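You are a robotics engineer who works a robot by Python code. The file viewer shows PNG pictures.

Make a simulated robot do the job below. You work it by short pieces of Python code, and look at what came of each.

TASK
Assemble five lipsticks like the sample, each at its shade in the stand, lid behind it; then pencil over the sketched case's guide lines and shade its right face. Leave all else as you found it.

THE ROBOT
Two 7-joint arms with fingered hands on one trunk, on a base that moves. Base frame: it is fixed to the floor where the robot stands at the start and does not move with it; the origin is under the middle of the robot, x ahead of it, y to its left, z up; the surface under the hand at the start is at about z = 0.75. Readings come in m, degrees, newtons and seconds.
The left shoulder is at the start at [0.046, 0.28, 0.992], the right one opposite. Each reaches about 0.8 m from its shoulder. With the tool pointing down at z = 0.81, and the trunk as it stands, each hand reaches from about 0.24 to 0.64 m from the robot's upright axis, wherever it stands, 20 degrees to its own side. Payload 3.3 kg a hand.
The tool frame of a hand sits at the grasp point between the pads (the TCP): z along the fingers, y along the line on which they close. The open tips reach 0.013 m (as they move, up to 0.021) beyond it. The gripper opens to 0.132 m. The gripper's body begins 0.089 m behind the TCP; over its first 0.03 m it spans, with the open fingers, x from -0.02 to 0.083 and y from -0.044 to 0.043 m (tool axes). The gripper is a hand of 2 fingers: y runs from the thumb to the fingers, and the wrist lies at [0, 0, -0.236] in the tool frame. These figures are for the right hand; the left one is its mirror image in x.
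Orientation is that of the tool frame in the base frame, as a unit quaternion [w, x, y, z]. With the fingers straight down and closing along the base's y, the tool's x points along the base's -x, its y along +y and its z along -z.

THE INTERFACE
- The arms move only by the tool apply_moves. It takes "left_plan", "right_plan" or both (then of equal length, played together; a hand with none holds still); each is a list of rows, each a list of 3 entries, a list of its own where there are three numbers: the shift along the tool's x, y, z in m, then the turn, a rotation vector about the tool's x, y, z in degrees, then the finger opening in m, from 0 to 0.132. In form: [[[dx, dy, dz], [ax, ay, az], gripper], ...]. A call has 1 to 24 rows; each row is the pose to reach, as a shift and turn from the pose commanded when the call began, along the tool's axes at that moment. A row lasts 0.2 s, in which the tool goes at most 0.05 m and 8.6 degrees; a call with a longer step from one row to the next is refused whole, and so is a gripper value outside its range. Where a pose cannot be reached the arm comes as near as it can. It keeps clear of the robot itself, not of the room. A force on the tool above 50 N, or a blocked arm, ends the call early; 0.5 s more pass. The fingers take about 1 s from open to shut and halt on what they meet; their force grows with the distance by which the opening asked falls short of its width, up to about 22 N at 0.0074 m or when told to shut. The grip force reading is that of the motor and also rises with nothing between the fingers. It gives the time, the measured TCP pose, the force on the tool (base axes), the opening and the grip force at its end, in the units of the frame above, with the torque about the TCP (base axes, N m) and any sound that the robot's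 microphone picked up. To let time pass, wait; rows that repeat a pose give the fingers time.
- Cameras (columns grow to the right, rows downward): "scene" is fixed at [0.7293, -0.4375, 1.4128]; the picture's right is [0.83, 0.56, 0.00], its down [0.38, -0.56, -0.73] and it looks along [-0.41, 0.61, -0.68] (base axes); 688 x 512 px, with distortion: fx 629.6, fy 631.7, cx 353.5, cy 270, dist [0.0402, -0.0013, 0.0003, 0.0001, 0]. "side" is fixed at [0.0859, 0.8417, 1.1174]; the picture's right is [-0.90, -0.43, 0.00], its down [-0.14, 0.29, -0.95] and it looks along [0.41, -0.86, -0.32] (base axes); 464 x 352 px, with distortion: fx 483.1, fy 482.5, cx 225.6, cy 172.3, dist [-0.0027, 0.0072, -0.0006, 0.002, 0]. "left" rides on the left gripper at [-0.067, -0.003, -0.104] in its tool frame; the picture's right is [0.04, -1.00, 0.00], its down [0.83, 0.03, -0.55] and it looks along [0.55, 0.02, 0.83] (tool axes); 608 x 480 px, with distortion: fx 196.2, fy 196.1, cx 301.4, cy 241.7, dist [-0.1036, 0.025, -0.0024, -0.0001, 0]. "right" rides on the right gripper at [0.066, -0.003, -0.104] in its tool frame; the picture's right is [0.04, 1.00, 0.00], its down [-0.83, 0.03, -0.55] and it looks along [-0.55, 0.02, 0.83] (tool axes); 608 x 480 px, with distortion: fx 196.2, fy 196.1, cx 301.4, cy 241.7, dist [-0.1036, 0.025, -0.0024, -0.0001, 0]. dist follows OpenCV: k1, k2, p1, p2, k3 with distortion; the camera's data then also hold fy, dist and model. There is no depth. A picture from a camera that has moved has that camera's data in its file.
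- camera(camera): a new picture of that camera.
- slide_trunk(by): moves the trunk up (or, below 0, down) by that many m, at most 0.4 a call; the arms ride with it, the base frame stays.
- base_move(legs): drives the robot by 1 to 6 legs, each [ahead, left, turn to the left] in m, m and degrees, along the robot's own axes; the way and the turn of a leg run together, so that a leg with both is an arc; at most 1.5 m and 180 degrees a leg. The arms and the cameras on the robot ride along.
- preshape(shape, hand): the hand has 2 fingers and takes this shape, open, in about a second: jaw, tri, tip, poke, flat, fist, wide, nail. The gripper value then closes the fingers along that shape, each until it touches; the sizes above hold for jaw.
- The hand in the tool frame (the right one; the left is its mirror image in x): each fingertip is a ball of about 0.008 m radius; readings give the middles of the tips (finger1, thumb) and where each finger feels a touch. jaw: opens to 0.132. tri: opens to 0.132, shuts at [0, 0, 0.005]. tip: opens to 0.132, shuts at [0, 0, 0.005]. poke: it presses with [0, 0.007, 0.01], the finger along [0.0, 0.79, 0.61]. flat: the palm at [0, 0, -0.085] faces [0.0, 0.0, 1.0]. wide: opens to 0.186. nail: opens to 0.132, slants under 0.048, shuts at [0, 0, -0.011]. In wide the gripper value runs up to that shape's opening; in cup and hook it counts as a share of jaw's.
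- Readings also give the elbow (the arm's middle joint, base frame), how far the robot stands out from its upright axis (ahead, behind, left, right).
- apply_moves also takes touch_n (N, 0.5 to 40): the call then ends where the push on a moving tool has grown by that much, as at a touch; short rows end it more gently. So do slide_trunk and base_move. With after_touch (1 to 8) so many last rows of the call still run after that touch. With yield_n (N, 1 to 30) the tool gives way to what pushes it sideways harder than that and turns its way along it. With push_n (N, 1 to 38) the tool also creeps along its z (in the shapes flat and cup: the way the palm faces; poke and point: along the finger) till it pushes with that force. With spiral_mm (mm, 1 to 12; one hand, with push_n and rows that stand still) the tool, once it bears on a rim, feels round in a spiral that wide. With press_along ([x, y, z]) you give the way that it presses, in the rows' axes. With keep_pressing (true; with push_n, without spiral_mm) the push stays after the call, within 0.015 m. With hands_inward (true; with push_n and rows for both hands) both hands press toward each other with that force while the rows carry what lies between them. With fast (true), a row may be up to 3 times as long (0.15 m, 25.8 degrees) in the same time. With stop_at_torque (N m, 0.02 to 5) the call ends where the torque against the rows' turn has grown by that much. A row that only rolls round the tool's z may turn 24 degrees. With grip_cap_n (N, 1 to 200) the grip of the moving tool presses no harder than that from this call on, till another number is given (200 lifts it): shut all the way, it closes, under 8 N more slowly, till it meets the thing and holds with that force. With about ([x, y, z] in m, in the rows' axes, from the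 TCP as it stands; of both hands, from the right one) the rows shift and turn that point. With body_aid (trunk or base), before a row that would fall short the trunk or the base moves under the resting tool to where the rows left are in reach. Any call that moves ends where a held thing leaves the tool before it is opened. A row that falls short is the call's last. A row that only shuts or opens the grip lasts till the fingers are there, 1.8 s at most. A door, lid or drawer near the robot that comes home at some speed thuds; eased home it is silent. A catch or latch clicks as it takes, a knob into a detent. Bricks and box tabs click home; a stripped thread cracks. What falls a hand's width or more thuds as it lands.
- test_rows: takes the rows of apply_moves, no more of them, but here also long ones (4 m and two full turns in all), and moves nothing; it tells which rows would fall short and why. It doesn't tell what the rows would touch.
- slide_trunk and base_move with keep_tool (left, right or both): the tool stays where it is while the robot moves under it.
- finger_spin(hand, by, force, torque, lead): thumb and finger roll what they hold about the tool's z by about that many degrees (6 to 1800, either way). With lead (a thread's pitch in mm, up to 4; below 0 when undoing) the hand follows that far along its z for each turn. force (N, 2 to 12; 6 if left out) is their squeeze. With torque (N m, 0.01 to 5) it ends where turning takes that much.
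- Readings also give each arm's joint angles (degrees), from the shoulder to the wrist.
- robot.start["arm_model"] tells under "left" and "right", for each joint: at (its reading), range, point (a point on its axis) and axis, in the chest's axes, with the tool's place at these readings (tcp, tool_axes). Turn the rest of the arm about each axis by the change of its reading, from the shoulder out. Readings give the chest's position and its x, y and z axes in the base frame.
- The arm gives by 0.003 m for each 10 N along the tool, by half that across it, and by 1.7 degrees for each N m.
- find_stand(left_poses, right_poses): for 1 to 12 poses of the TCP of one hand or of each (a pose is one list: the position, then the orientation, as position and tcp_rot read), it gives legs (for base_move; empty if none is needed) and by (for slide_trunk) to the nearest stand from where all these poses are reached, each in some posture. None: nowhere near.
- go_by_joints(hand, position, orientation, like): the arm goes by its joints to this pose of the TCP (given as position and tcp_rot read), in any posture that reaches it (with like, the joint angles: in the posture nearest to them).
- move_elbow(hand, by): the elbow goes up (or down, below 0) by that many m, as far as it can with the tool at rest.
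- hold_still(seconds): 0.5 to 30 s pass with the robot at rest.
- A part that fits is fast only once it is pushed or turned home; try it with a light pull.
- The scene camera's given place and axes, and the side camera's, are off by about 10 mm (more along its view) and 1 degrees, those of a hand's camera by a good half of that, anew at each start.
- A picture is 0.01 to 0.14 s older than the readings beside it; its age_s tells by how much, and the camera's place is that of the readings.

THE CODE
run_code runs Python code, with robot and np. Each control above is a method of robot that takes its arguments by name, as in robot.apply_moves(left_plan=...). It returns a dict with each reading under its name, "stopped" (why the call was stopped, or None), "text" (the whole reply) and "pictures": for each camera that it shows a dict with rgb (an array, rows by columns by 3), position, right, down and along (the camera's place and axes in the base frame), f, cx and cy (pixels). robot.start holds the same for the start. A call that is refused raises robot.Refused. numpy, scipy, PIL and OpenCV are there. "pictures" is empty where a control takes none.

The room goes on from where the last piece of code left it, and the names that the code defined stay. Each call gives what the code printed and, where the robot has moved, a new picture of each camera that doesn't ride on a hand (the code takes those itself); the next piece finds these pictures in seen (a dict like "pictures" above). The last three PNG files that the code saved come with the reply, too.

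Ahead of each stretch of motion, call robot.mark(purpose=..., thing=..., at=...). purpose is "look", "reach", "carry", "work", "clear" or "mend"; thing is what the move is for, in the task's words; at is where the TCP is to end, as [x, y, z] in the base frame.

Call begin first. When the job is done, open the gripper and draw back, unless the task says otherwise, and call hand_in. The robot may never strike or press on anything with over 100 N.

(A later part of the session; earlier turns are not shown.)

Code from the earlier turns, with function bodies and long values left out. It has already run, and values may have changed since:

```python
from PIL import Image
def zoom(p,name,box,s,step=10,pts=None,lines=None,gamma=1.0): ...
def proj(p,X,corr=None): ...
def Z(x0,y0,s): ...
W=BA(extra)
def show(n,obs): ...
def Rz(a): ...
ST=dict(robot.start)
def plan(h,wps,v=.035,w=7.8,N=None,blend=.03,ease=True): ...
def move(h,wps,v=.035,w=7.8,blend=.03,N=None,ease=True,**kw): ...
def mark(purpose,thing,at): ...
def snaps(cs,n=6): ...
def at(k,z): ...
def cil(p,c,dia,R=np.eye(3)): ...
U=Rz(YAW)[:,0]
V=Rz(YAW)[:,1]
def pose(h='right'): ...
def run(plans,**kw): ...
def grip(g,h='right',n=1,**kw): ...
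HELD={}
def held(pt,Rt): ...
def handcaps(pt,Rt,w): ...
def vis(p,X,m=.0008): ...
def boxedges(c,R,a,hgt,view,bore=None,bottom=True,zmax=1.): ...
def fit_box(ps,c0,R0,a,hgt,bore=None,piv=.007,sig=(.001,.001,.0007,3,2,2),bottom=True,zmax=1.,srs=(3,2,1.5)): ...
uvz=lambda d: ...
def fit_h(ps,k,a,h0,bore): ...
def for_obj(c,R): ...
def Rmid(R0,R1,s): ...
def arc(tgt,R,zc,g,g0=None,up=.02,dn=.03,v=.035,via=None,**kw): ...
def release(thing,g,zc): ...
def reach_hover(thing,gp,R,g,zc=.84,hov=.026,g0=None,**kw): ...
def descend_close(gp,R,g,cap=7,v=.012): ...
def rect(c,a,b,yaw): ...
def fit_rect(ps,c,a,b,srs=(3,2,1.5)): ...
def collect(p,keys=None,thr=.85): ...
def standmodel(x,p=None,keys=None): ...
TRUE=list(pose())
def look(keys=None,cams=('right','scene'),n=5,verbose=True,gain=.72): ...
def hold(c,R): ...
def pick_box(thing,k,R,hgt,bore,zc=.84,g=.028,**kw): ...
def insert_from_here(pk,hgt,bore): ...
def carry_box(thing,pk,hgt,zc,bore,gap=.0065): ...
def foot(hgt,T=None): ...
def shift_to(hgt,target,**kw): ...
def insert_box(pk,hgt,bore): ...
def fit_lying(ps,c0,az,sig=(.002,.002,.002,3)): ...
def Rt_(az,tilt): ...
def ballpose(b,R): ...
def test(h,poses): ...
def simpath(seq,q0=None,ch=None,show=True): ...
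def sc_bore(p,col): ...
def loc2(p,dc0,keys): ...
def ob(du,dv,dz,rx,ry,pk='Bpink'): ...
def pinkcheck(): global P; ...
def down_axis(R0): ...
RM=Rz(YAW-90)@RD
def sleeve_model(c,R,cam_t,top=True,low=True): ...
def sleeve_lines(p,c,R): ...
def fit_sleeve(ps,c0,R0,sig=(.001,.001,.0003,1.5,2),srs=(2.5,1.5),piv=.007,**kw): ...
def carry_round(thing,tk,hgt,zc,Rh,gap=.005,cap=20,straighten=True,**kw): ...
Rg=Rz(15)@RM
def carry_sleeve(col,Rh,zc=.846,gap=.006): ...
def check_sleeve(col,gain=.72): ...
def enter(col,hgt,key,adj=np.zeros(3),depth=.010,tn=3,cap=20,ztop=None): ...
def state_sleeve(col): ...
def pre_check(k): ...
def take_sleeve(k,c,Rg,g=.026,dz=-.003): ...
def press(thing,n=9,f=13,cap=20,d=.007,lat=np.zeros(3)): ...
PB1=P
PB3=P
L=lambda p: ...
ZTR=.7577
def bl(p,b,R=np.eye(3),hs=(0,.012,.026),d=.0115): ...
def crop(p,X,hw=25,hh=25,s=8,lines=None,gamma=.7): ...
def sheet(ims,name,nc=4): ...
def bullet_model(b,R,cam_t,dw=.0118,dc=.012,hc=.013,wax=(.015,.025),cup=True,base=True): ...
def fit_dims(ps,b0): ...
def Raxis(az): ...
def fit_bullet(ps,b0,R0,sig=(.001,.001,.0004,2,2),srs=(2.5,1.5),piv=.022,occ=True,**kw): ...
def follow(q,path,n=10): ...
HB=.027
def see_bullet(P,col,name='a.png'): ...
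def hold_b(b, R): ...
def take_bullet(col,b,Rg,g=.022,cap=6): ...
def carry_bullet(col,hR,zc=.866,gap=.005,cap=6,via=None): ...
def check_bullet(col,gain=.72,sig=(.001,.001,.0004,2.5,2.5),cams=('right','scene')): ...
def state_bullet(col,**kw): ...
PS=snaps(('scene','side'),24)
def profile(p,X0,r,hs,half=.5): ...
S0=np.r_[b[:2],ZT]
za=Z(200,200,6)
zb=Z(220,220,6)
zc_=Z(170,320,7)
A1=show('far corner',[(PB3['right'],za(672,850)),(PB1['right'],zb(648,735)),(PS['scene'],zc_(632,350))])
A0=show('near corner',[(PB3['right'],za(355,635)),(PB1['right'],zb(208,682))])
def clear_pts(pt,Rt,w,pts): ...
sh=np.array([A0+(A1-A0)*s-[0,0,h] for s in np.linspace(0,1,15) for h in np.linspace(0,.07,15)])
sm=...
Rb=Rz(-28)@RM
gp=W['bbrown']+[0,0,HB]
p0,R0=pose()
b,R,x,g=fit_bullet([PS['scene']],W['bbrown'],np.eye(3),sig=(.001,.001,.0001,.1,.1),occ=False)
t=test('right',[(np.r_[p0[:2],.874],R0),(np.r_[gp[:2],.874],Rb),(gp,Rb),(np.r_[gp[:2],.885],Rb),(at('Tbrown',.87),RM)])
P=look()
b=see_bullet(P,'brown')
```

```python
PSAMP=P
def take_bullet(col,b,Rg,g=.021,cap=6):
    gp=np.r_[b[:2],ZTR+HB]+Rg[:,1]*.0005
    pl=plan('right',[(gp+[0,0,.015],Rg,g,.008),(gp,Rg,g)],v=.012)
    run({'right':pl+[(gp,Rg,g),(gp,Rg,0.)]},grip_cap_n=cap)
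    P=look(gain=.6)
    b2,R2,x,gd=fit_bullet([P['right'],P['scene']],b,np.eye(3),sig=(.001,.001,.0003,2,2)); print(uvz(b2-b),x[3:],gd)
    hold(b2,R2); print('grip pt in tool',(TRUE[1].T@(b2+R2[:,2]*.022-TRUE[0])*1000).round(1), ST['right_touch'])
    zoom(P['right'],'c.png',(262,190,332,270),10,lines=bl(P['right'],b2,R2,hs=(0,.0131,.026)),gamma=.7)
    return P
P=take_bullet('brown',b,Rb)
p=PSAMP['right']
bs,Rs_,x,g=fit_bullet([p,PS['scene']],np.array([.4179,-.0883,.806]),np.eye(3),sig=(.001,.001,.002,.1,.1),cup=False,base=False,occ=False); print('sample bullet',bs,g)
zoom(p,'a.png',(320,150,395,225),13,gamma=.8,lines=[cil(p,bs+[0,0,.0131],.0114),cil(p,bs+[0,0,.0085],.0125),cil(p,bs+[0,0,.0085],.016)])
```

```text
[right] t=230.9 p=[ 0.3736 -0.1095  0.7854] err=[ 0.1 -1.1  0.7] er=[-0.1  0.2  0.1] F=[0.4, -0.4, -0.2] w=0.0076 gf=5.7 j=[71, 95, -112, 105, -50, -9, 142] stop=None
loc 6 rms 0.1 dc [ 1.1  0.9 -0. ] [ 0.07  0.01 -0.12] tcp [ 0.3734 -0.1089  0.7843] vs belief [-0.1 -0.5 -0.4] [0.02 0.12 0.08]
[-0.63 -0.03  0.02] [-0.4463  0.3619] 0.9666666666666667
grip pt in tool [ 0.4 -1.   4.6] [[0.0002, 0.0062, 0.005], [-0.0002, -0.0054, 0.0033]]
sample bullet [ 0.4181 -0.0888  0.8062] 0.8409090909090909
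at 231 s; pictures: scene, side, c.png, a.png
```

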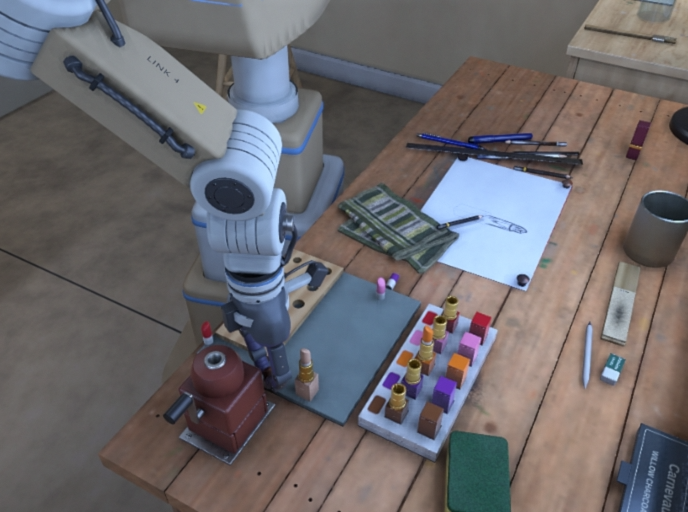

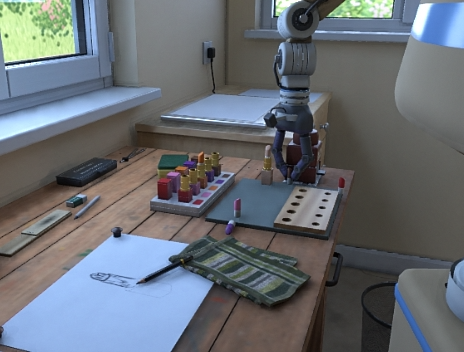

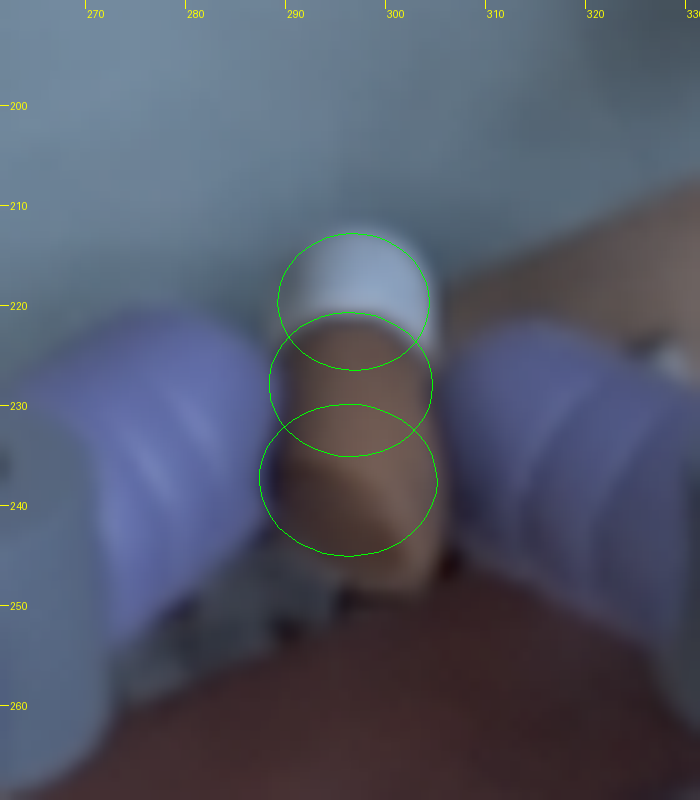

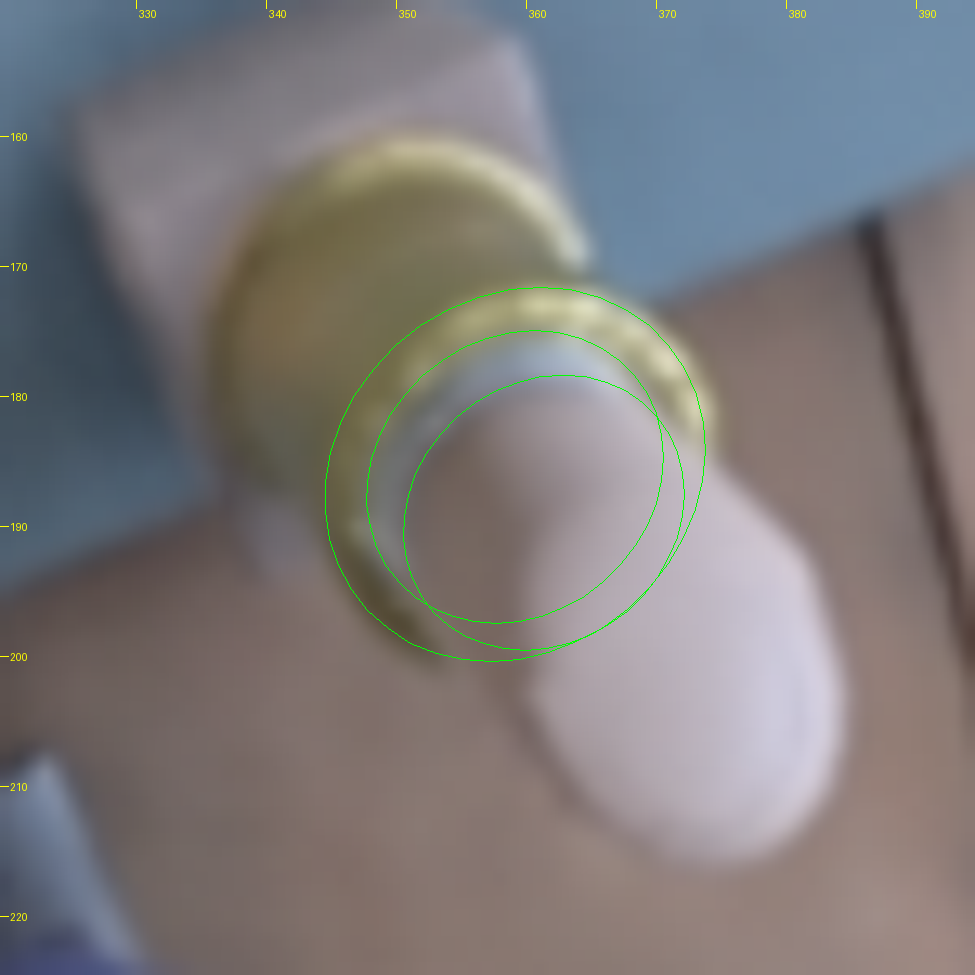

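```python
hR=Rz(-10)@RM; col='brown'
hp=W['T'+col]+[0,0,.005]-hR@HELD['c']
mark('carry','brown bullet',hp-[0,0,.0135])
p0,R0=pose()
w=[(np.r_[p0[:2],.886],R0,0.,.025),(np.r_[hp[:2],.882],hR,0.,.03),(hp,hR,0.)]
move('right',w,grip_cap_n=6)
def crop(p,X,hw=25,hh=25,s=8,lines=None,gamma=.7):
    u,v=proj(p,X)[0].round().astype(int); zoom(p,'/tmp/_t.bmp',(u-hw,v-hh,u+hw,v+hh),s,lines=lines,gamma=gamma); return Image.open('/tmp/_t.bmp').copy()
P=check_bullet('brown')
```

```text
[right] t=233.3 p=[ 0.5268 -0.0587  0.8482] err=[-2.7  0.3  0.4] er=[-0.  -0.3  0.1] F=[-0.1, 0.1, -0.2] w=0.0076 gf=5.9 j=[80, 72, -96, 75, -73, 1, 120] stop=None
loc 8 rms 0.07 dc [ 0.   0.1 -0.7] [ 0.06  0.08 -0.09] tcp [ 0.5272 -0.0578  0.8484] vs belief [-2.3  1.2  0.6] [ 0.04 -0.22  0.25]
fit [-0.02 -0.23 -0.31] [0.77 0.13] 0.9565217391304348
foot-bore [-2.16  1.47  5.31] axis [  3.57  -4.27 999.98] touch [[-0.0003, 0.0065, 0.005], [-0.0003, -0.0052, 0.0048]]
at 233 s; pictures: scene, side, a.png, b.png
```

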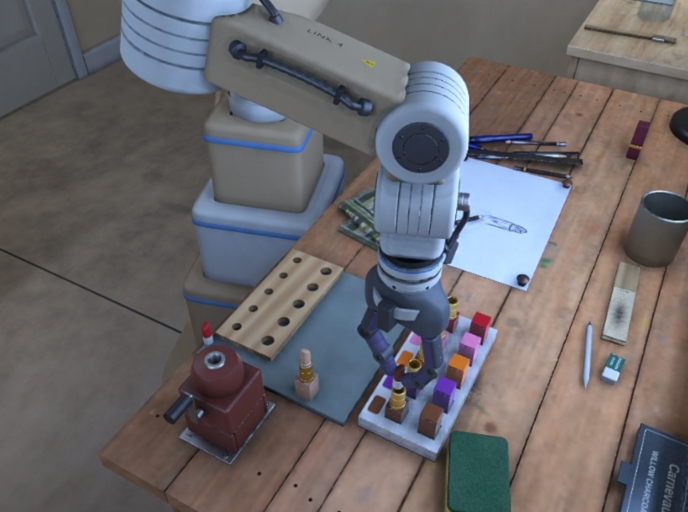

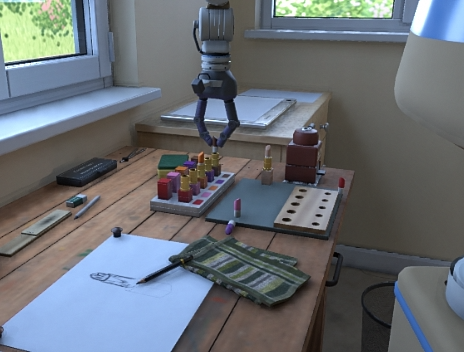

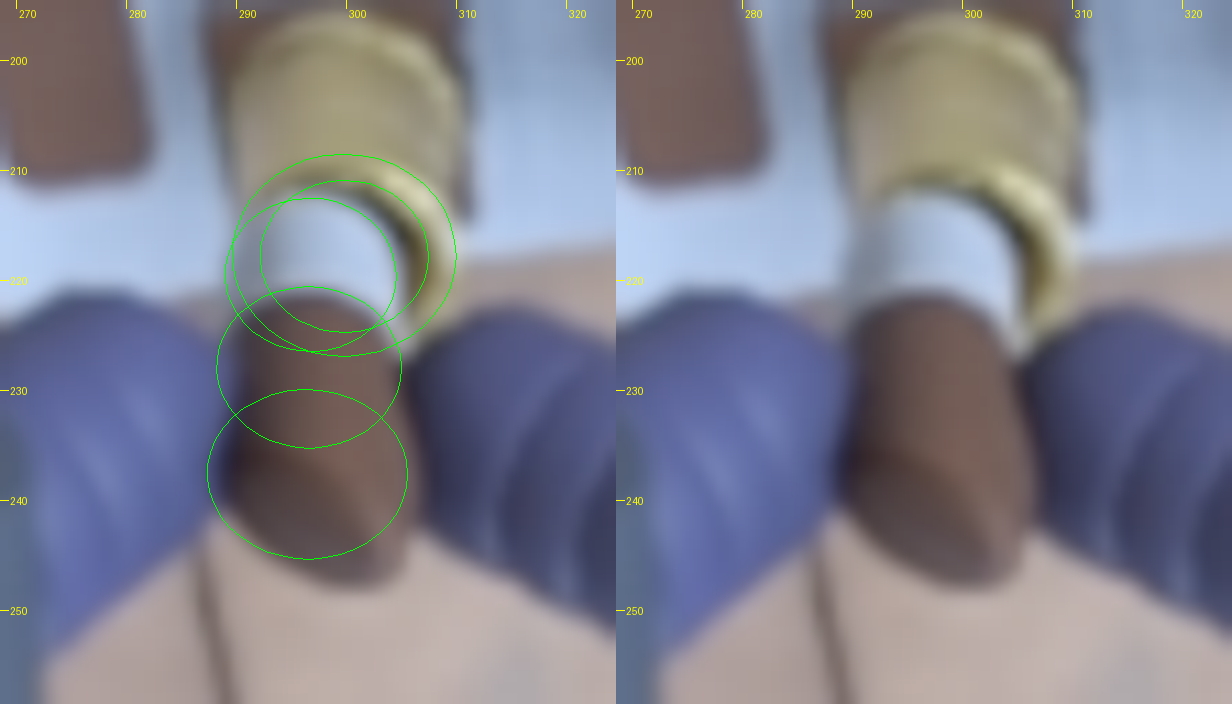

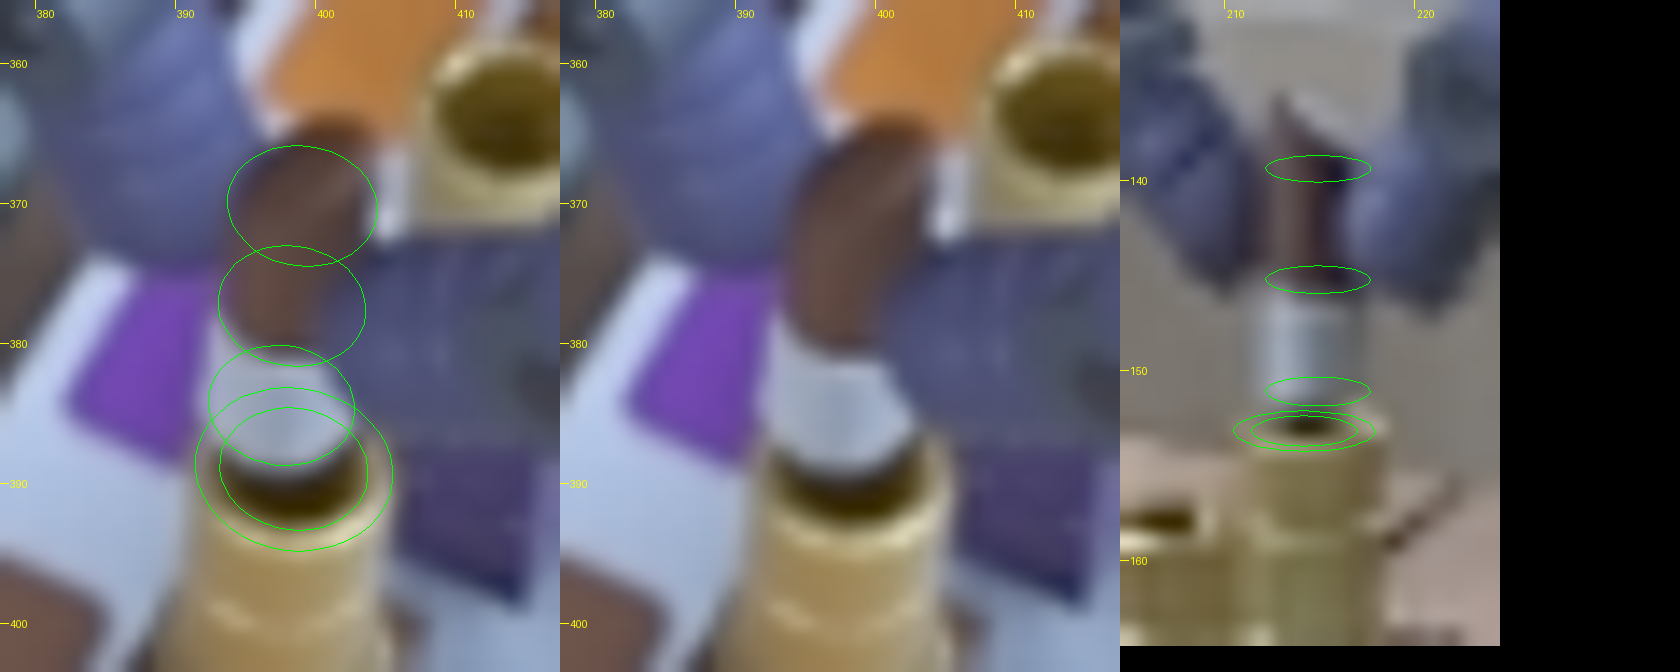

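```python
r=enter('brown',0.,'T',adj=U*.0002-V*.0002,depth=.012,tn=3,cap=6)
P=state_bullet('brown')
```

```text
shift [ 1.78 -1.27 -3.14]
[right] t=234.9 p=[ 0.5304 -0.0586  0.8441] err=[ 0.7  0.6 13. ] er=[-0.1 -0.2 -0.1] F=[0.0, -0.1, 1.2] w=0.0085 gf=6.4 j=[80, 71, -96, 73, -73, 1, 119] stop=stopped in row 5 (right hand): the force on the tool changed by as much as was asked; the commanded pose now lies on the row's line, as far along as the tool got
loc 8 rms 0.08 dc [ 0.6  0.3 -0.5] [ 0.08  0.05 -0.02] tcp [ 0.5309 -0.0589  0.8451] vs belief [ 0.5 -0.3  1. ] [0.1  0.07 0.12]
held foot [ 1.45 -0.03  1.94] fit foot [ 1.51 -0.14  2.31] grip pt [ 1.57 -0.18 24.31] axis [   2.4    -1.51 1000.  ] 1.0 [[-0.0005, 0.0059, 0.0051], [0.0006, -0.0066, 0.0045]]
at 235 s; pictures: scene, side, a.png
```

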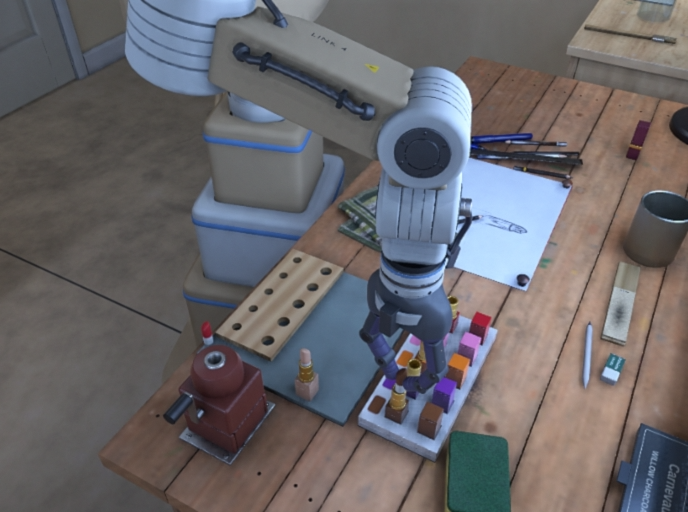

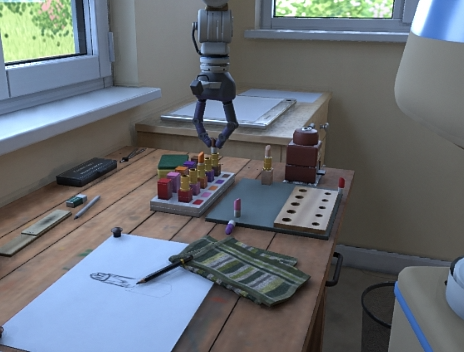

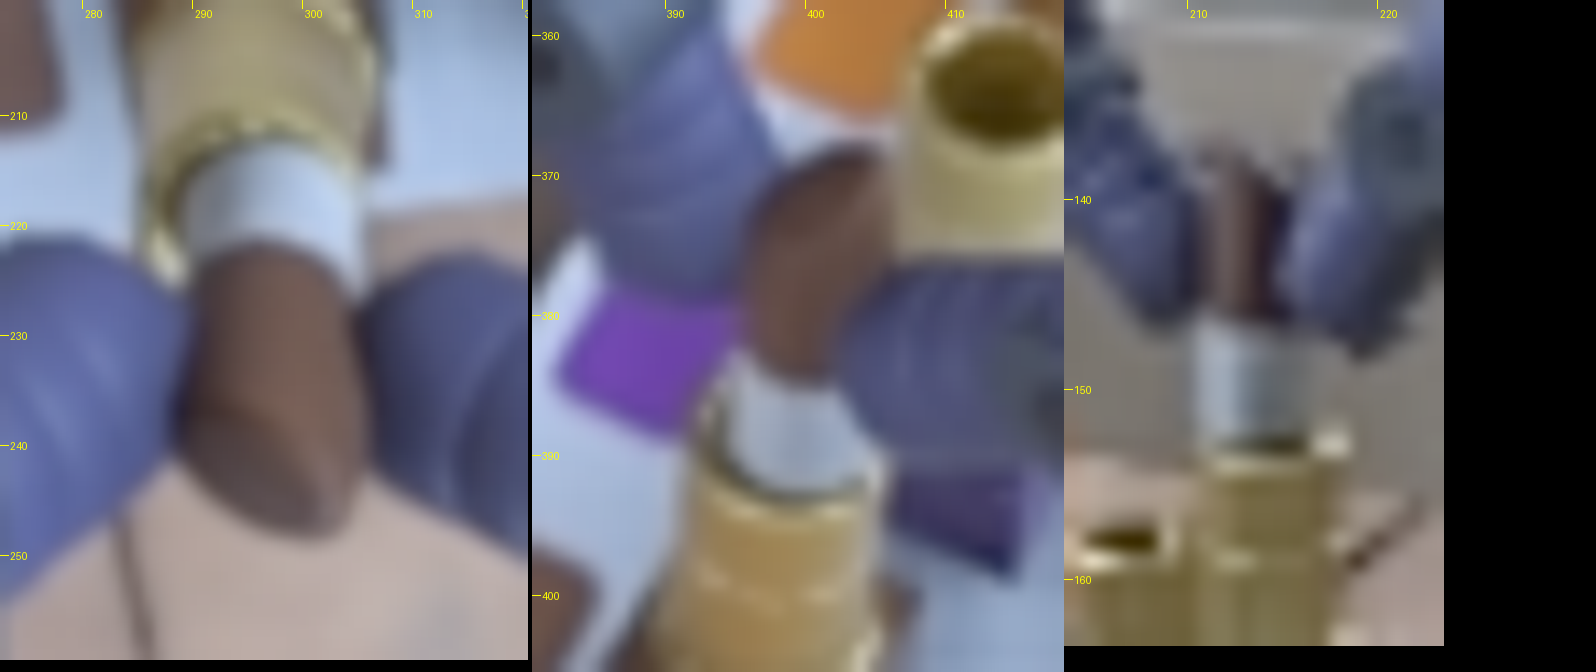

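```python
p0,R0=pose(); lat=-U*.0015
pl=[(p0+lat*min(1,(i+1)/4),R0,0.) for i in range(12)]
r=run({'right':pl},push_n=2,press_along=down_axis(R0),grip_cap_n=6)
P=state_bullet('brown')
```

```text
[right] t=237.7 p=[ 0.5285 -0.0598  0.8383] err=[-0.8 -0.8 -6.5] er=[-0.1 -0.1 -0.1] F=[-0.8, 0.9, 0.0] w=0.0085 gf=6.3 j=[78, 71, -96, 73, -71, 1, 119] stop=None
loc 8 rms 0.1 dc [ 0.5  0.4 -1.4] [0.11 0.14 0.02] tcp [ 0.5293 -0.0592  0.8387] vs belief [0.8 0.6 0.4] [0.12 0.08 0.12]
held foot [-0.19 -0.12 -4.38] fit foot [-0.2  -0.19 -4.27] grip pt [-0.12 -0.25 17.73] axis [  3.47  -2.62 999.99] 1.0 [[0.0003, 0.0062, 0.0046], [0.0005, -0.0059, 0.0036]]
at 238 s; pictures: scene, side, a.png
```

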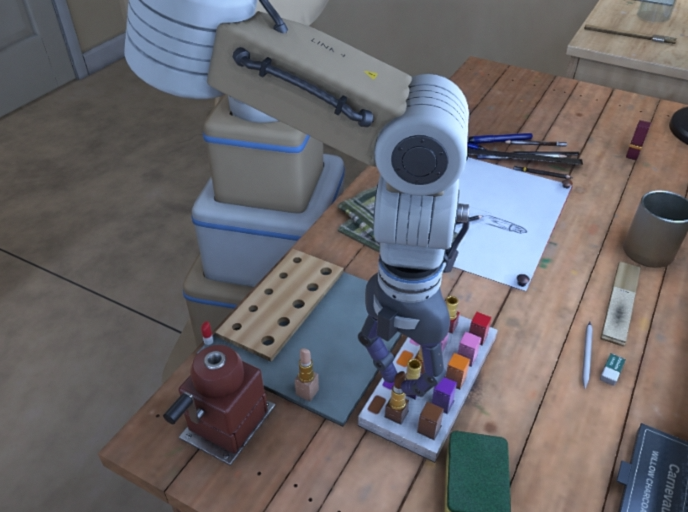

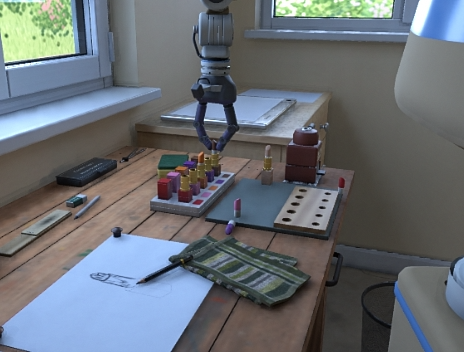

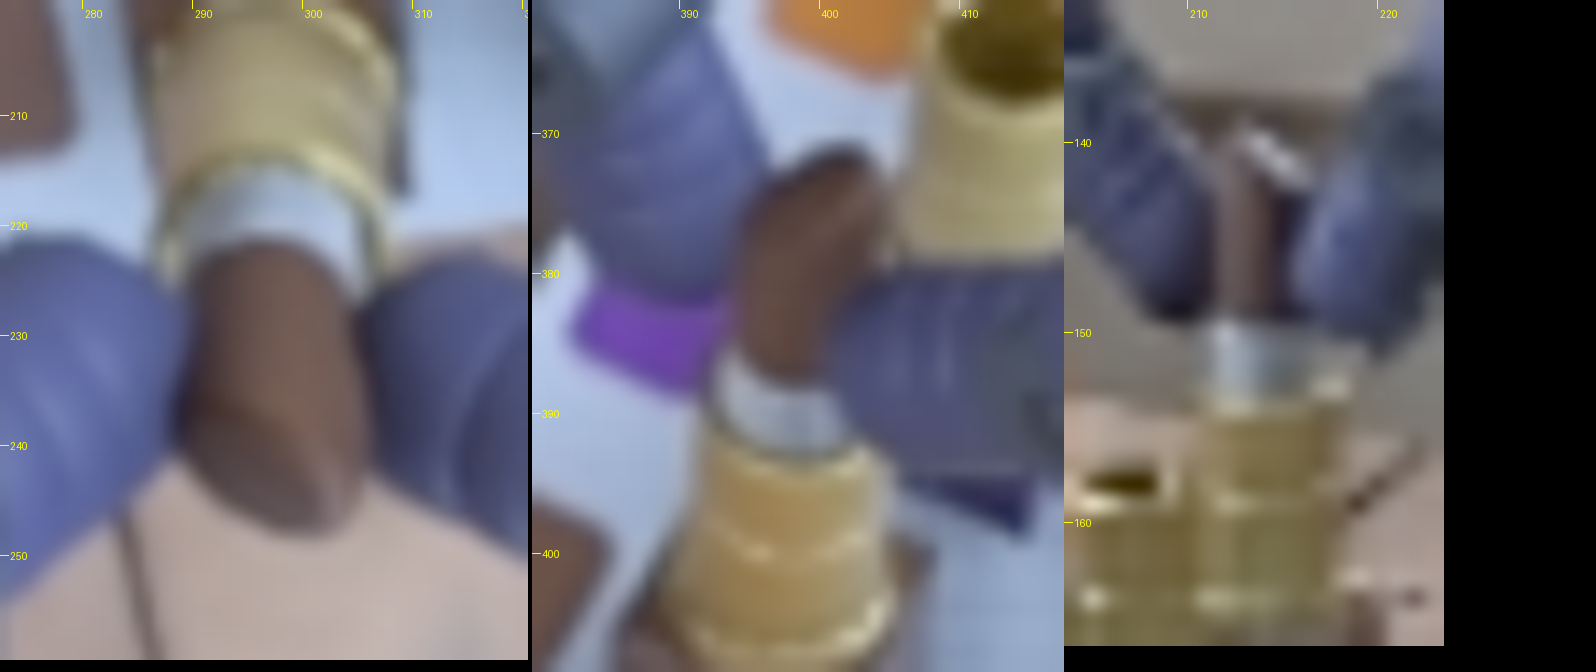

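```python
r=press('press the brown bullet home',n=6,f=6,cap=8,d=.004)
P=state_bullet('brown')
```

```text
[right] t=239.0 p=[ 0.5294 -0.059   0.8326] err=[ 0.3  0.4 -6. ] er=[-0.1 -0.1 -0.1] F=[0.3, 0.5, 5.2] w=0.0073 gf=8.0 j=[78, 70, -96, 72, -70, 1, 119] stop=None
mean [-0.09, 0.21, 2.34]
loc 8 rms 0.1 dc [ 0.1 -0.  -0.5] [ 0.09  0.04 -0.05] tcp [ 0.5293 -0.0592  0.8336] vs belief [-0.1 -0.2  1. ] [0.16 0.06 0.08]
held foot [-0.1  -0.09 -9.53] fit foot [ 0.21 -0.11 -8.46] grip pt [ 0.21 -0.17 13.54] axis [   0.13   -2.75 1000.  ] 1.0 [[0.0001, 0.0063, 0.0051], [-0.0005, -0.0072, 0.0052]]
at 239 s; pictures: scene, side, a.png
```

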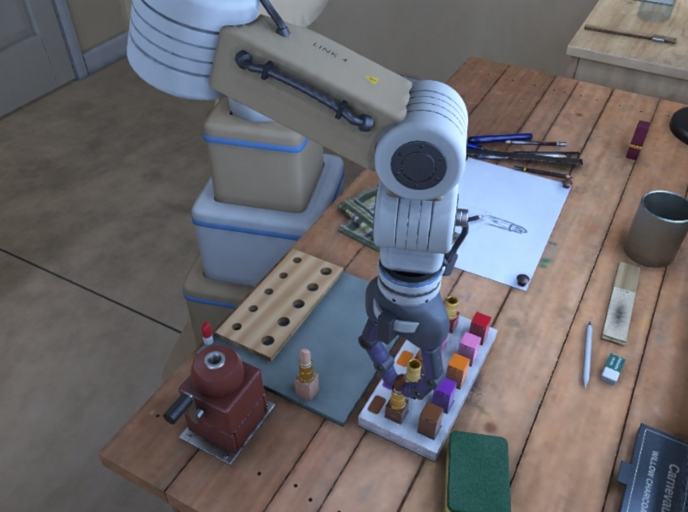

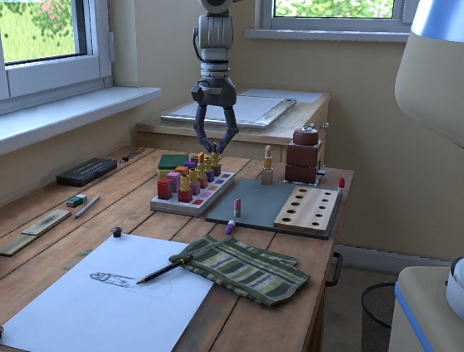

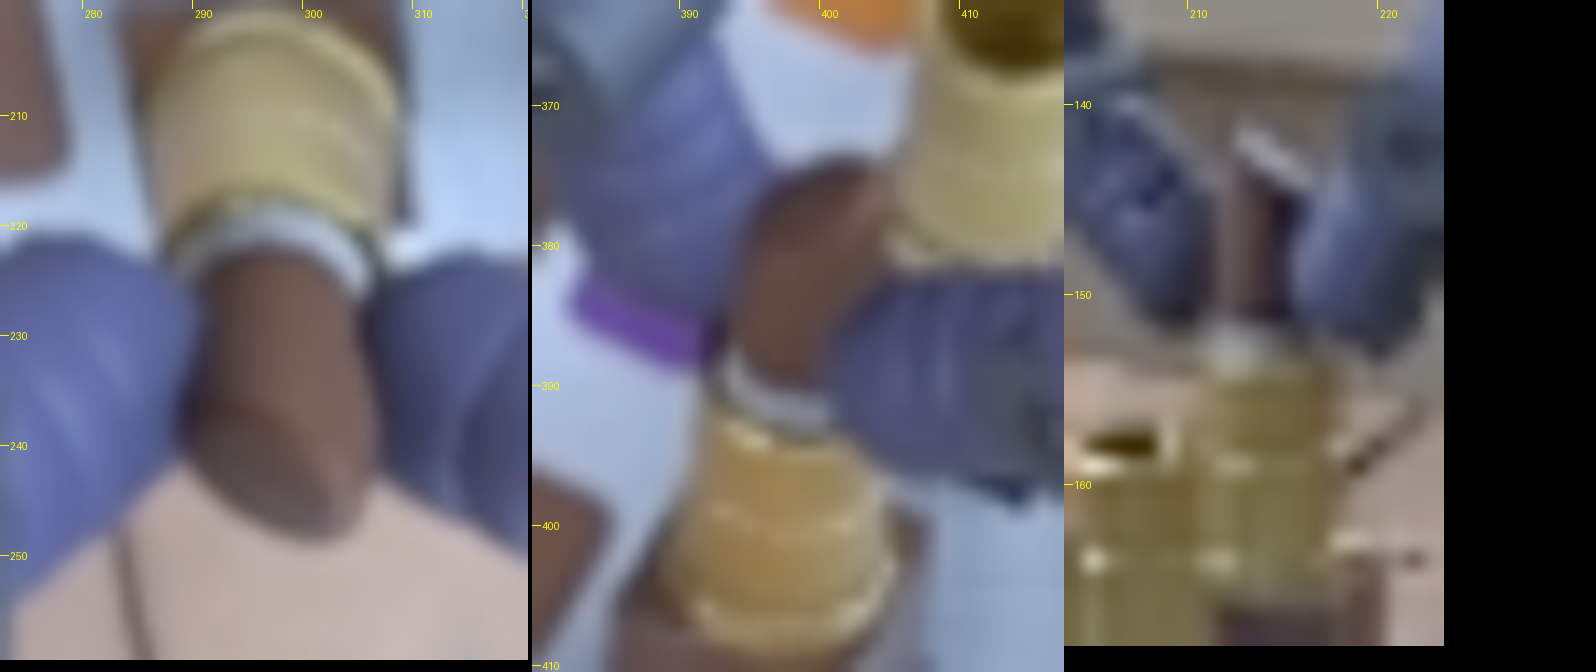

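```python
PS=snaps(('scene',),8)
b,R,x,g=fit_bullet([PS['scene']],W['bred'],np.eye(3),sig=(.001,.001,.0001,.1,.1),occ=False); print(uvz(b-W['bred']),g); assert np.linalg.norm(b-W['bred'])<.002 and g>.6
Rr=Rz(5)@RM
gp=W['bred']+[0,0,HB]; p0,R0=pose()
t=test('right',[(np.r_[p0[:2],.874],R0),(np.r_[gp[:2],.874],Rr),(gp,Rr),(np.r_[gp[:2],.85],Rr),(np.r_[.40,0.01,.866],Rz(10)@RM),(at('Tred',.87),Rg),(at('Tred',.835),Rg)]); print(t); assert 'every' in t
release('brown bullet',.020,.874)
mark('reach','red bullet',gp)
arc(gp+[.001,0,.032],Rr,.876,.022,g0=.020,up=.018,dn=.04)
P=look()
b=see_bullet(P,'red')
```

```text
[-0.2  0.3  0. ] 0.9545454545454546
every row is in reach
[right] t=240.8 p=[ 0.5289 -0.0606  0.8331] err=[-0.5 -1.5 -0.2] er=[-0.1 -0.  -0.1] F=[0.5, 0.0, -0.1] w=0.0199 gf=0.1 j=[78, 70, -96, 72, -71, 1, 119] stop=None
[right] t=243.6 p=[ 0.2592 -0.0997  0.8168] err=[-3.4  0.8  0.1] er=[-0.1  0.2  0.1] F=[-0.3, -0.5, 0.3] w=0.0201 gf=0.0 j=[77, 115, -120, 129, -52, -20, 107] stop=None
loc 6 rms 0.1 dc [0.7 0.5 0.2] [-0.01 -0.27 -0.01] tcp [ 0.2604 -0.1002  0.8164] vs belief [-2.1  0.3 -0.3] [-0.23  0.48  0.  ]
bullet [ 0.2615 -0.1005  0.7578] [-0.06 -0.02  0.06] 0.8941176470588236 in tool [-0.5  1.3 36.6]
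at 244 s; pictures: scene, side, a.png
```

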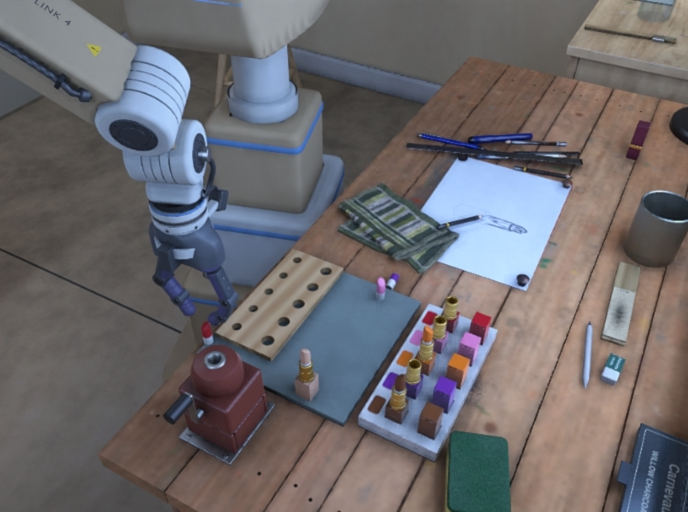

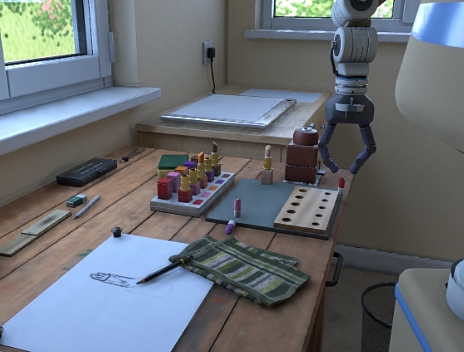

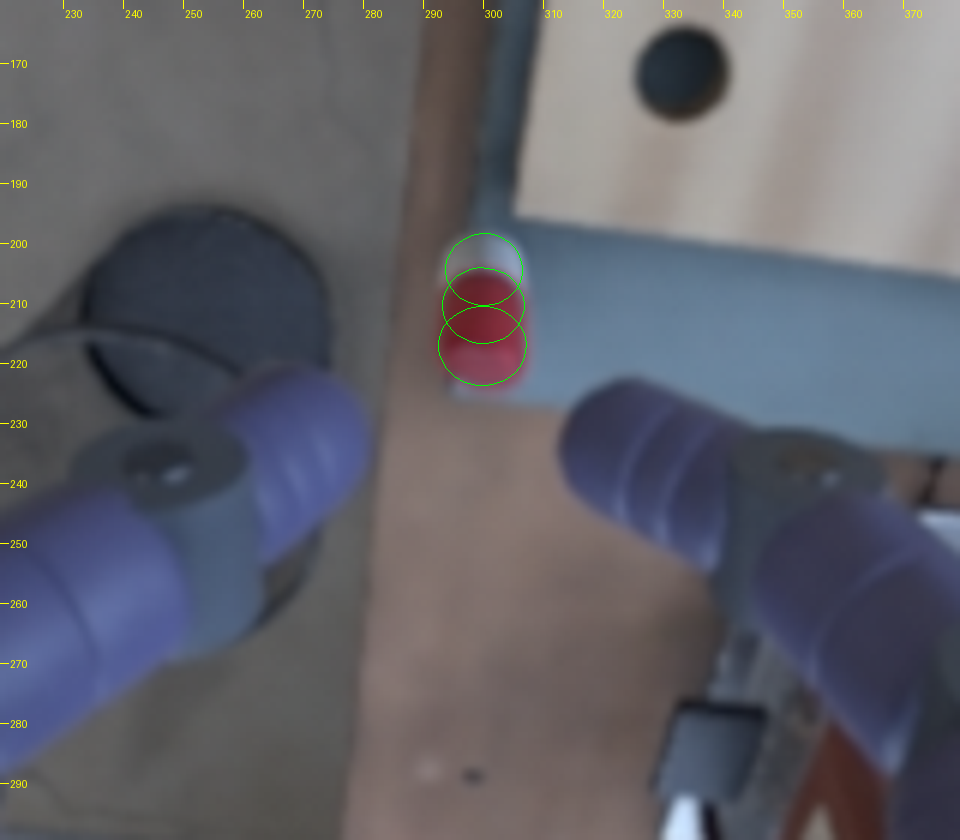

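```python
gp=np.r_[b[:2],ZTR+HB]+Rr[:,1]*.0009
pl=plan('right',[(gp+[0,0,.016],Rr,.022,.008),(gp,Rr,.022)],v=.012)
run({'right':pl})
P=look(gain=.7)
b=see_bullet(P,'red')
```

```text
[right] t=244.9 p=[ 0.2611 -0.0997  0.7842] err=[-1.3  0.7 -0.5] er=[0.2 0.  0.1] F=[-1.0, -0.1, 0.5] w=0.0201 gf=0.0 j=[75, 109, -127, 124, -40, -21, 105] stop=None
loc 5 rms 0.07 dc [ 0.9  1.5 -0.1] [-0.   -0.    0.02] tcp [ 0.2631 -0.1006  0.7842] vs belief [ 0.7 -0.2 -0.5] [0.12 0.   0.04]
bullet [ 0.2615 -0.1006  0.7578] [-0.08 -0.1   0.07] 0.9620253164556962 in tool [ 0.2 -1.6  4.5]
at 245 s; pictures: scene, side, a.png
```

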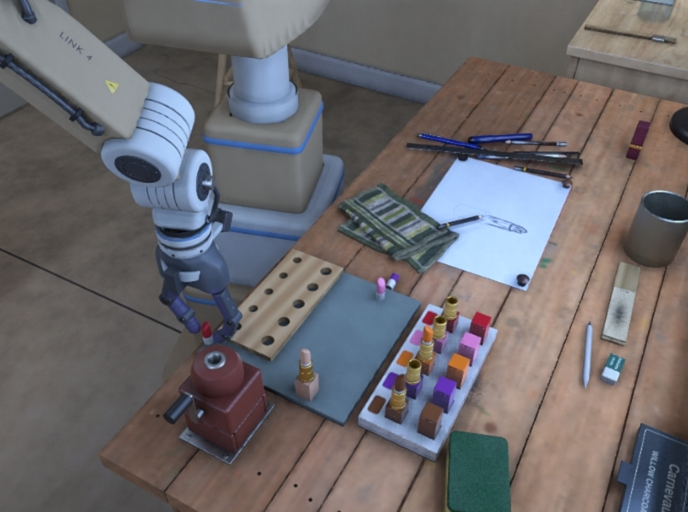

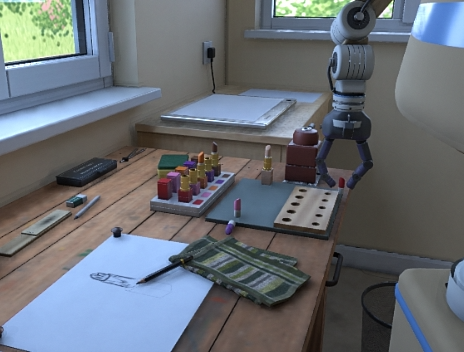

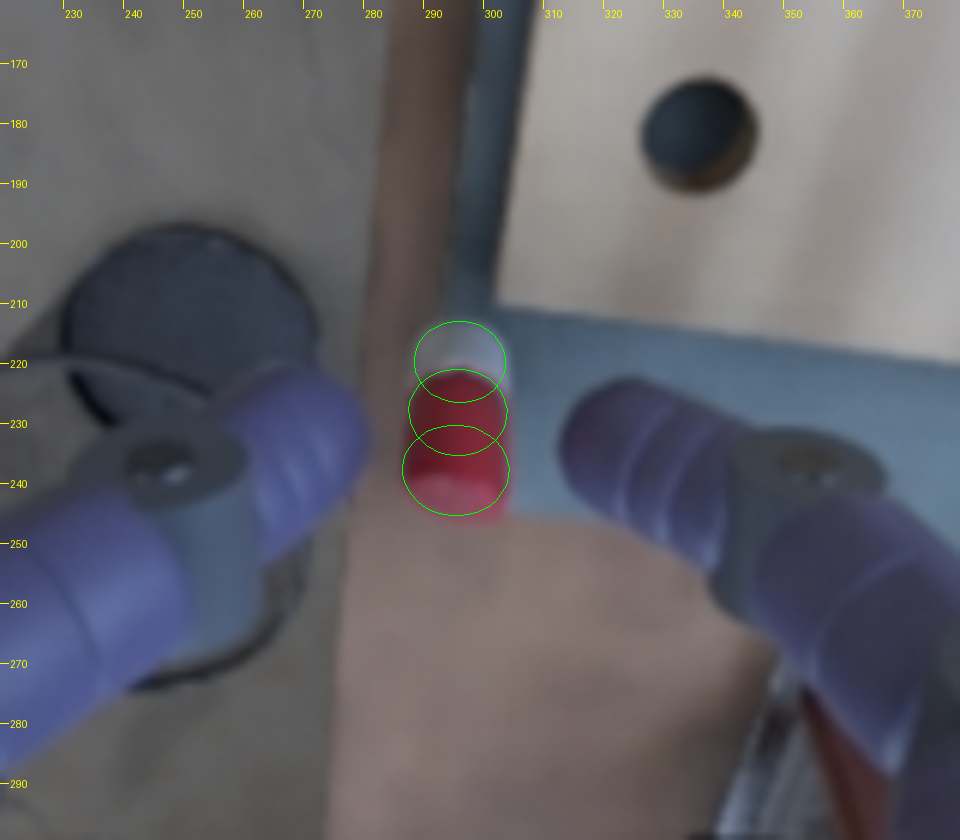

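```python
grip(0.,grip_cap_n=6)
P=look(gain=.5)
b2,R2,x,gd=fit_bullet([P['right'],P['scene']],b,np.eye(3),sig=(.001,.001,.0003,2,2)); print(uvz(b2-b),x[3:],gd)
hold(b2,R2); gpt=TRUE[1].T@(b2+R2[:,2]*.022-TRUE[0])*1000; print('grip pt in tool',gpt.round(1), ST['right_touch'])
zoom(P['right'],'c.png',(262,190,332,270),10,lines=bl(P['right'],b2,R2,hs=(0,.0131,.026)),gamma=.7)
if gd>.7 and abs(gpt[0])<1.5 and .006<ST['right_gripper_width']<.012:
    carry_bullet('red',Rg,zc=.868,gap=.006)
    P=check_bullet('red')
```

```text
[right] t=246.0 p=[ 0.2612 -0.0998  0.7844] err=[-1.7  0.7  0. ] er=[0.1 0.  0.1] F=[-0.6, -0.8, -0.4] w=0.0079 gf=6.6 j=[75, 109, -127, 124, -40, -21, 104] stop=None
loc 5 rms 0.07 dc [ 1.   1.6 -0.2] [-0.   -0.01  0.03] tcp [ 0.2634 -0.1007  0.7845] vs belief [ 0.5 -0.2  0.2] [ 0.06 -0.08 -0.01]
[0.37 0.01 1.09] [-0.3099  1.6927] 0.9333333333333333
grip pt in tool [ 0.4 -0.8  3.7] [[0.0001, 0.006, 0.0055], [0.0002, -0.0066, 0.0047]]
[right] t=249.0 p=[0.5109 0.1031 0.8488] err=[-2.2  2.2  0.9] er=[-0.3  0.   0.1] F=[-0.3, 0.2, 0.2] w=0.0082 gf=5.8 j=[88, 54, -108, 90, -70, -2, 127] stop=None
loc 8 rms 0.05 dc [ 0.3  0.3 -1. ] [ 0.06 -0.07 -0.11] tcp [0.5125 0.1021 0.8484] vs belief [-0.6  1.2  0.6] [-0.19  0.1   0.24]
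fit [-0.02  0.36 -0.04] [-1.53  0.78] 0.851063829787234
foot-bore [-0.85  0.96  6.55] axis [ 44.1   40.55 998.2 ] touch [[-0.0006, 0.0063, 0.0056], [0.0004, -0.0058, 0.0057]]
at 249 s; pictures: scene, side, c.png, a.png, b.png
```

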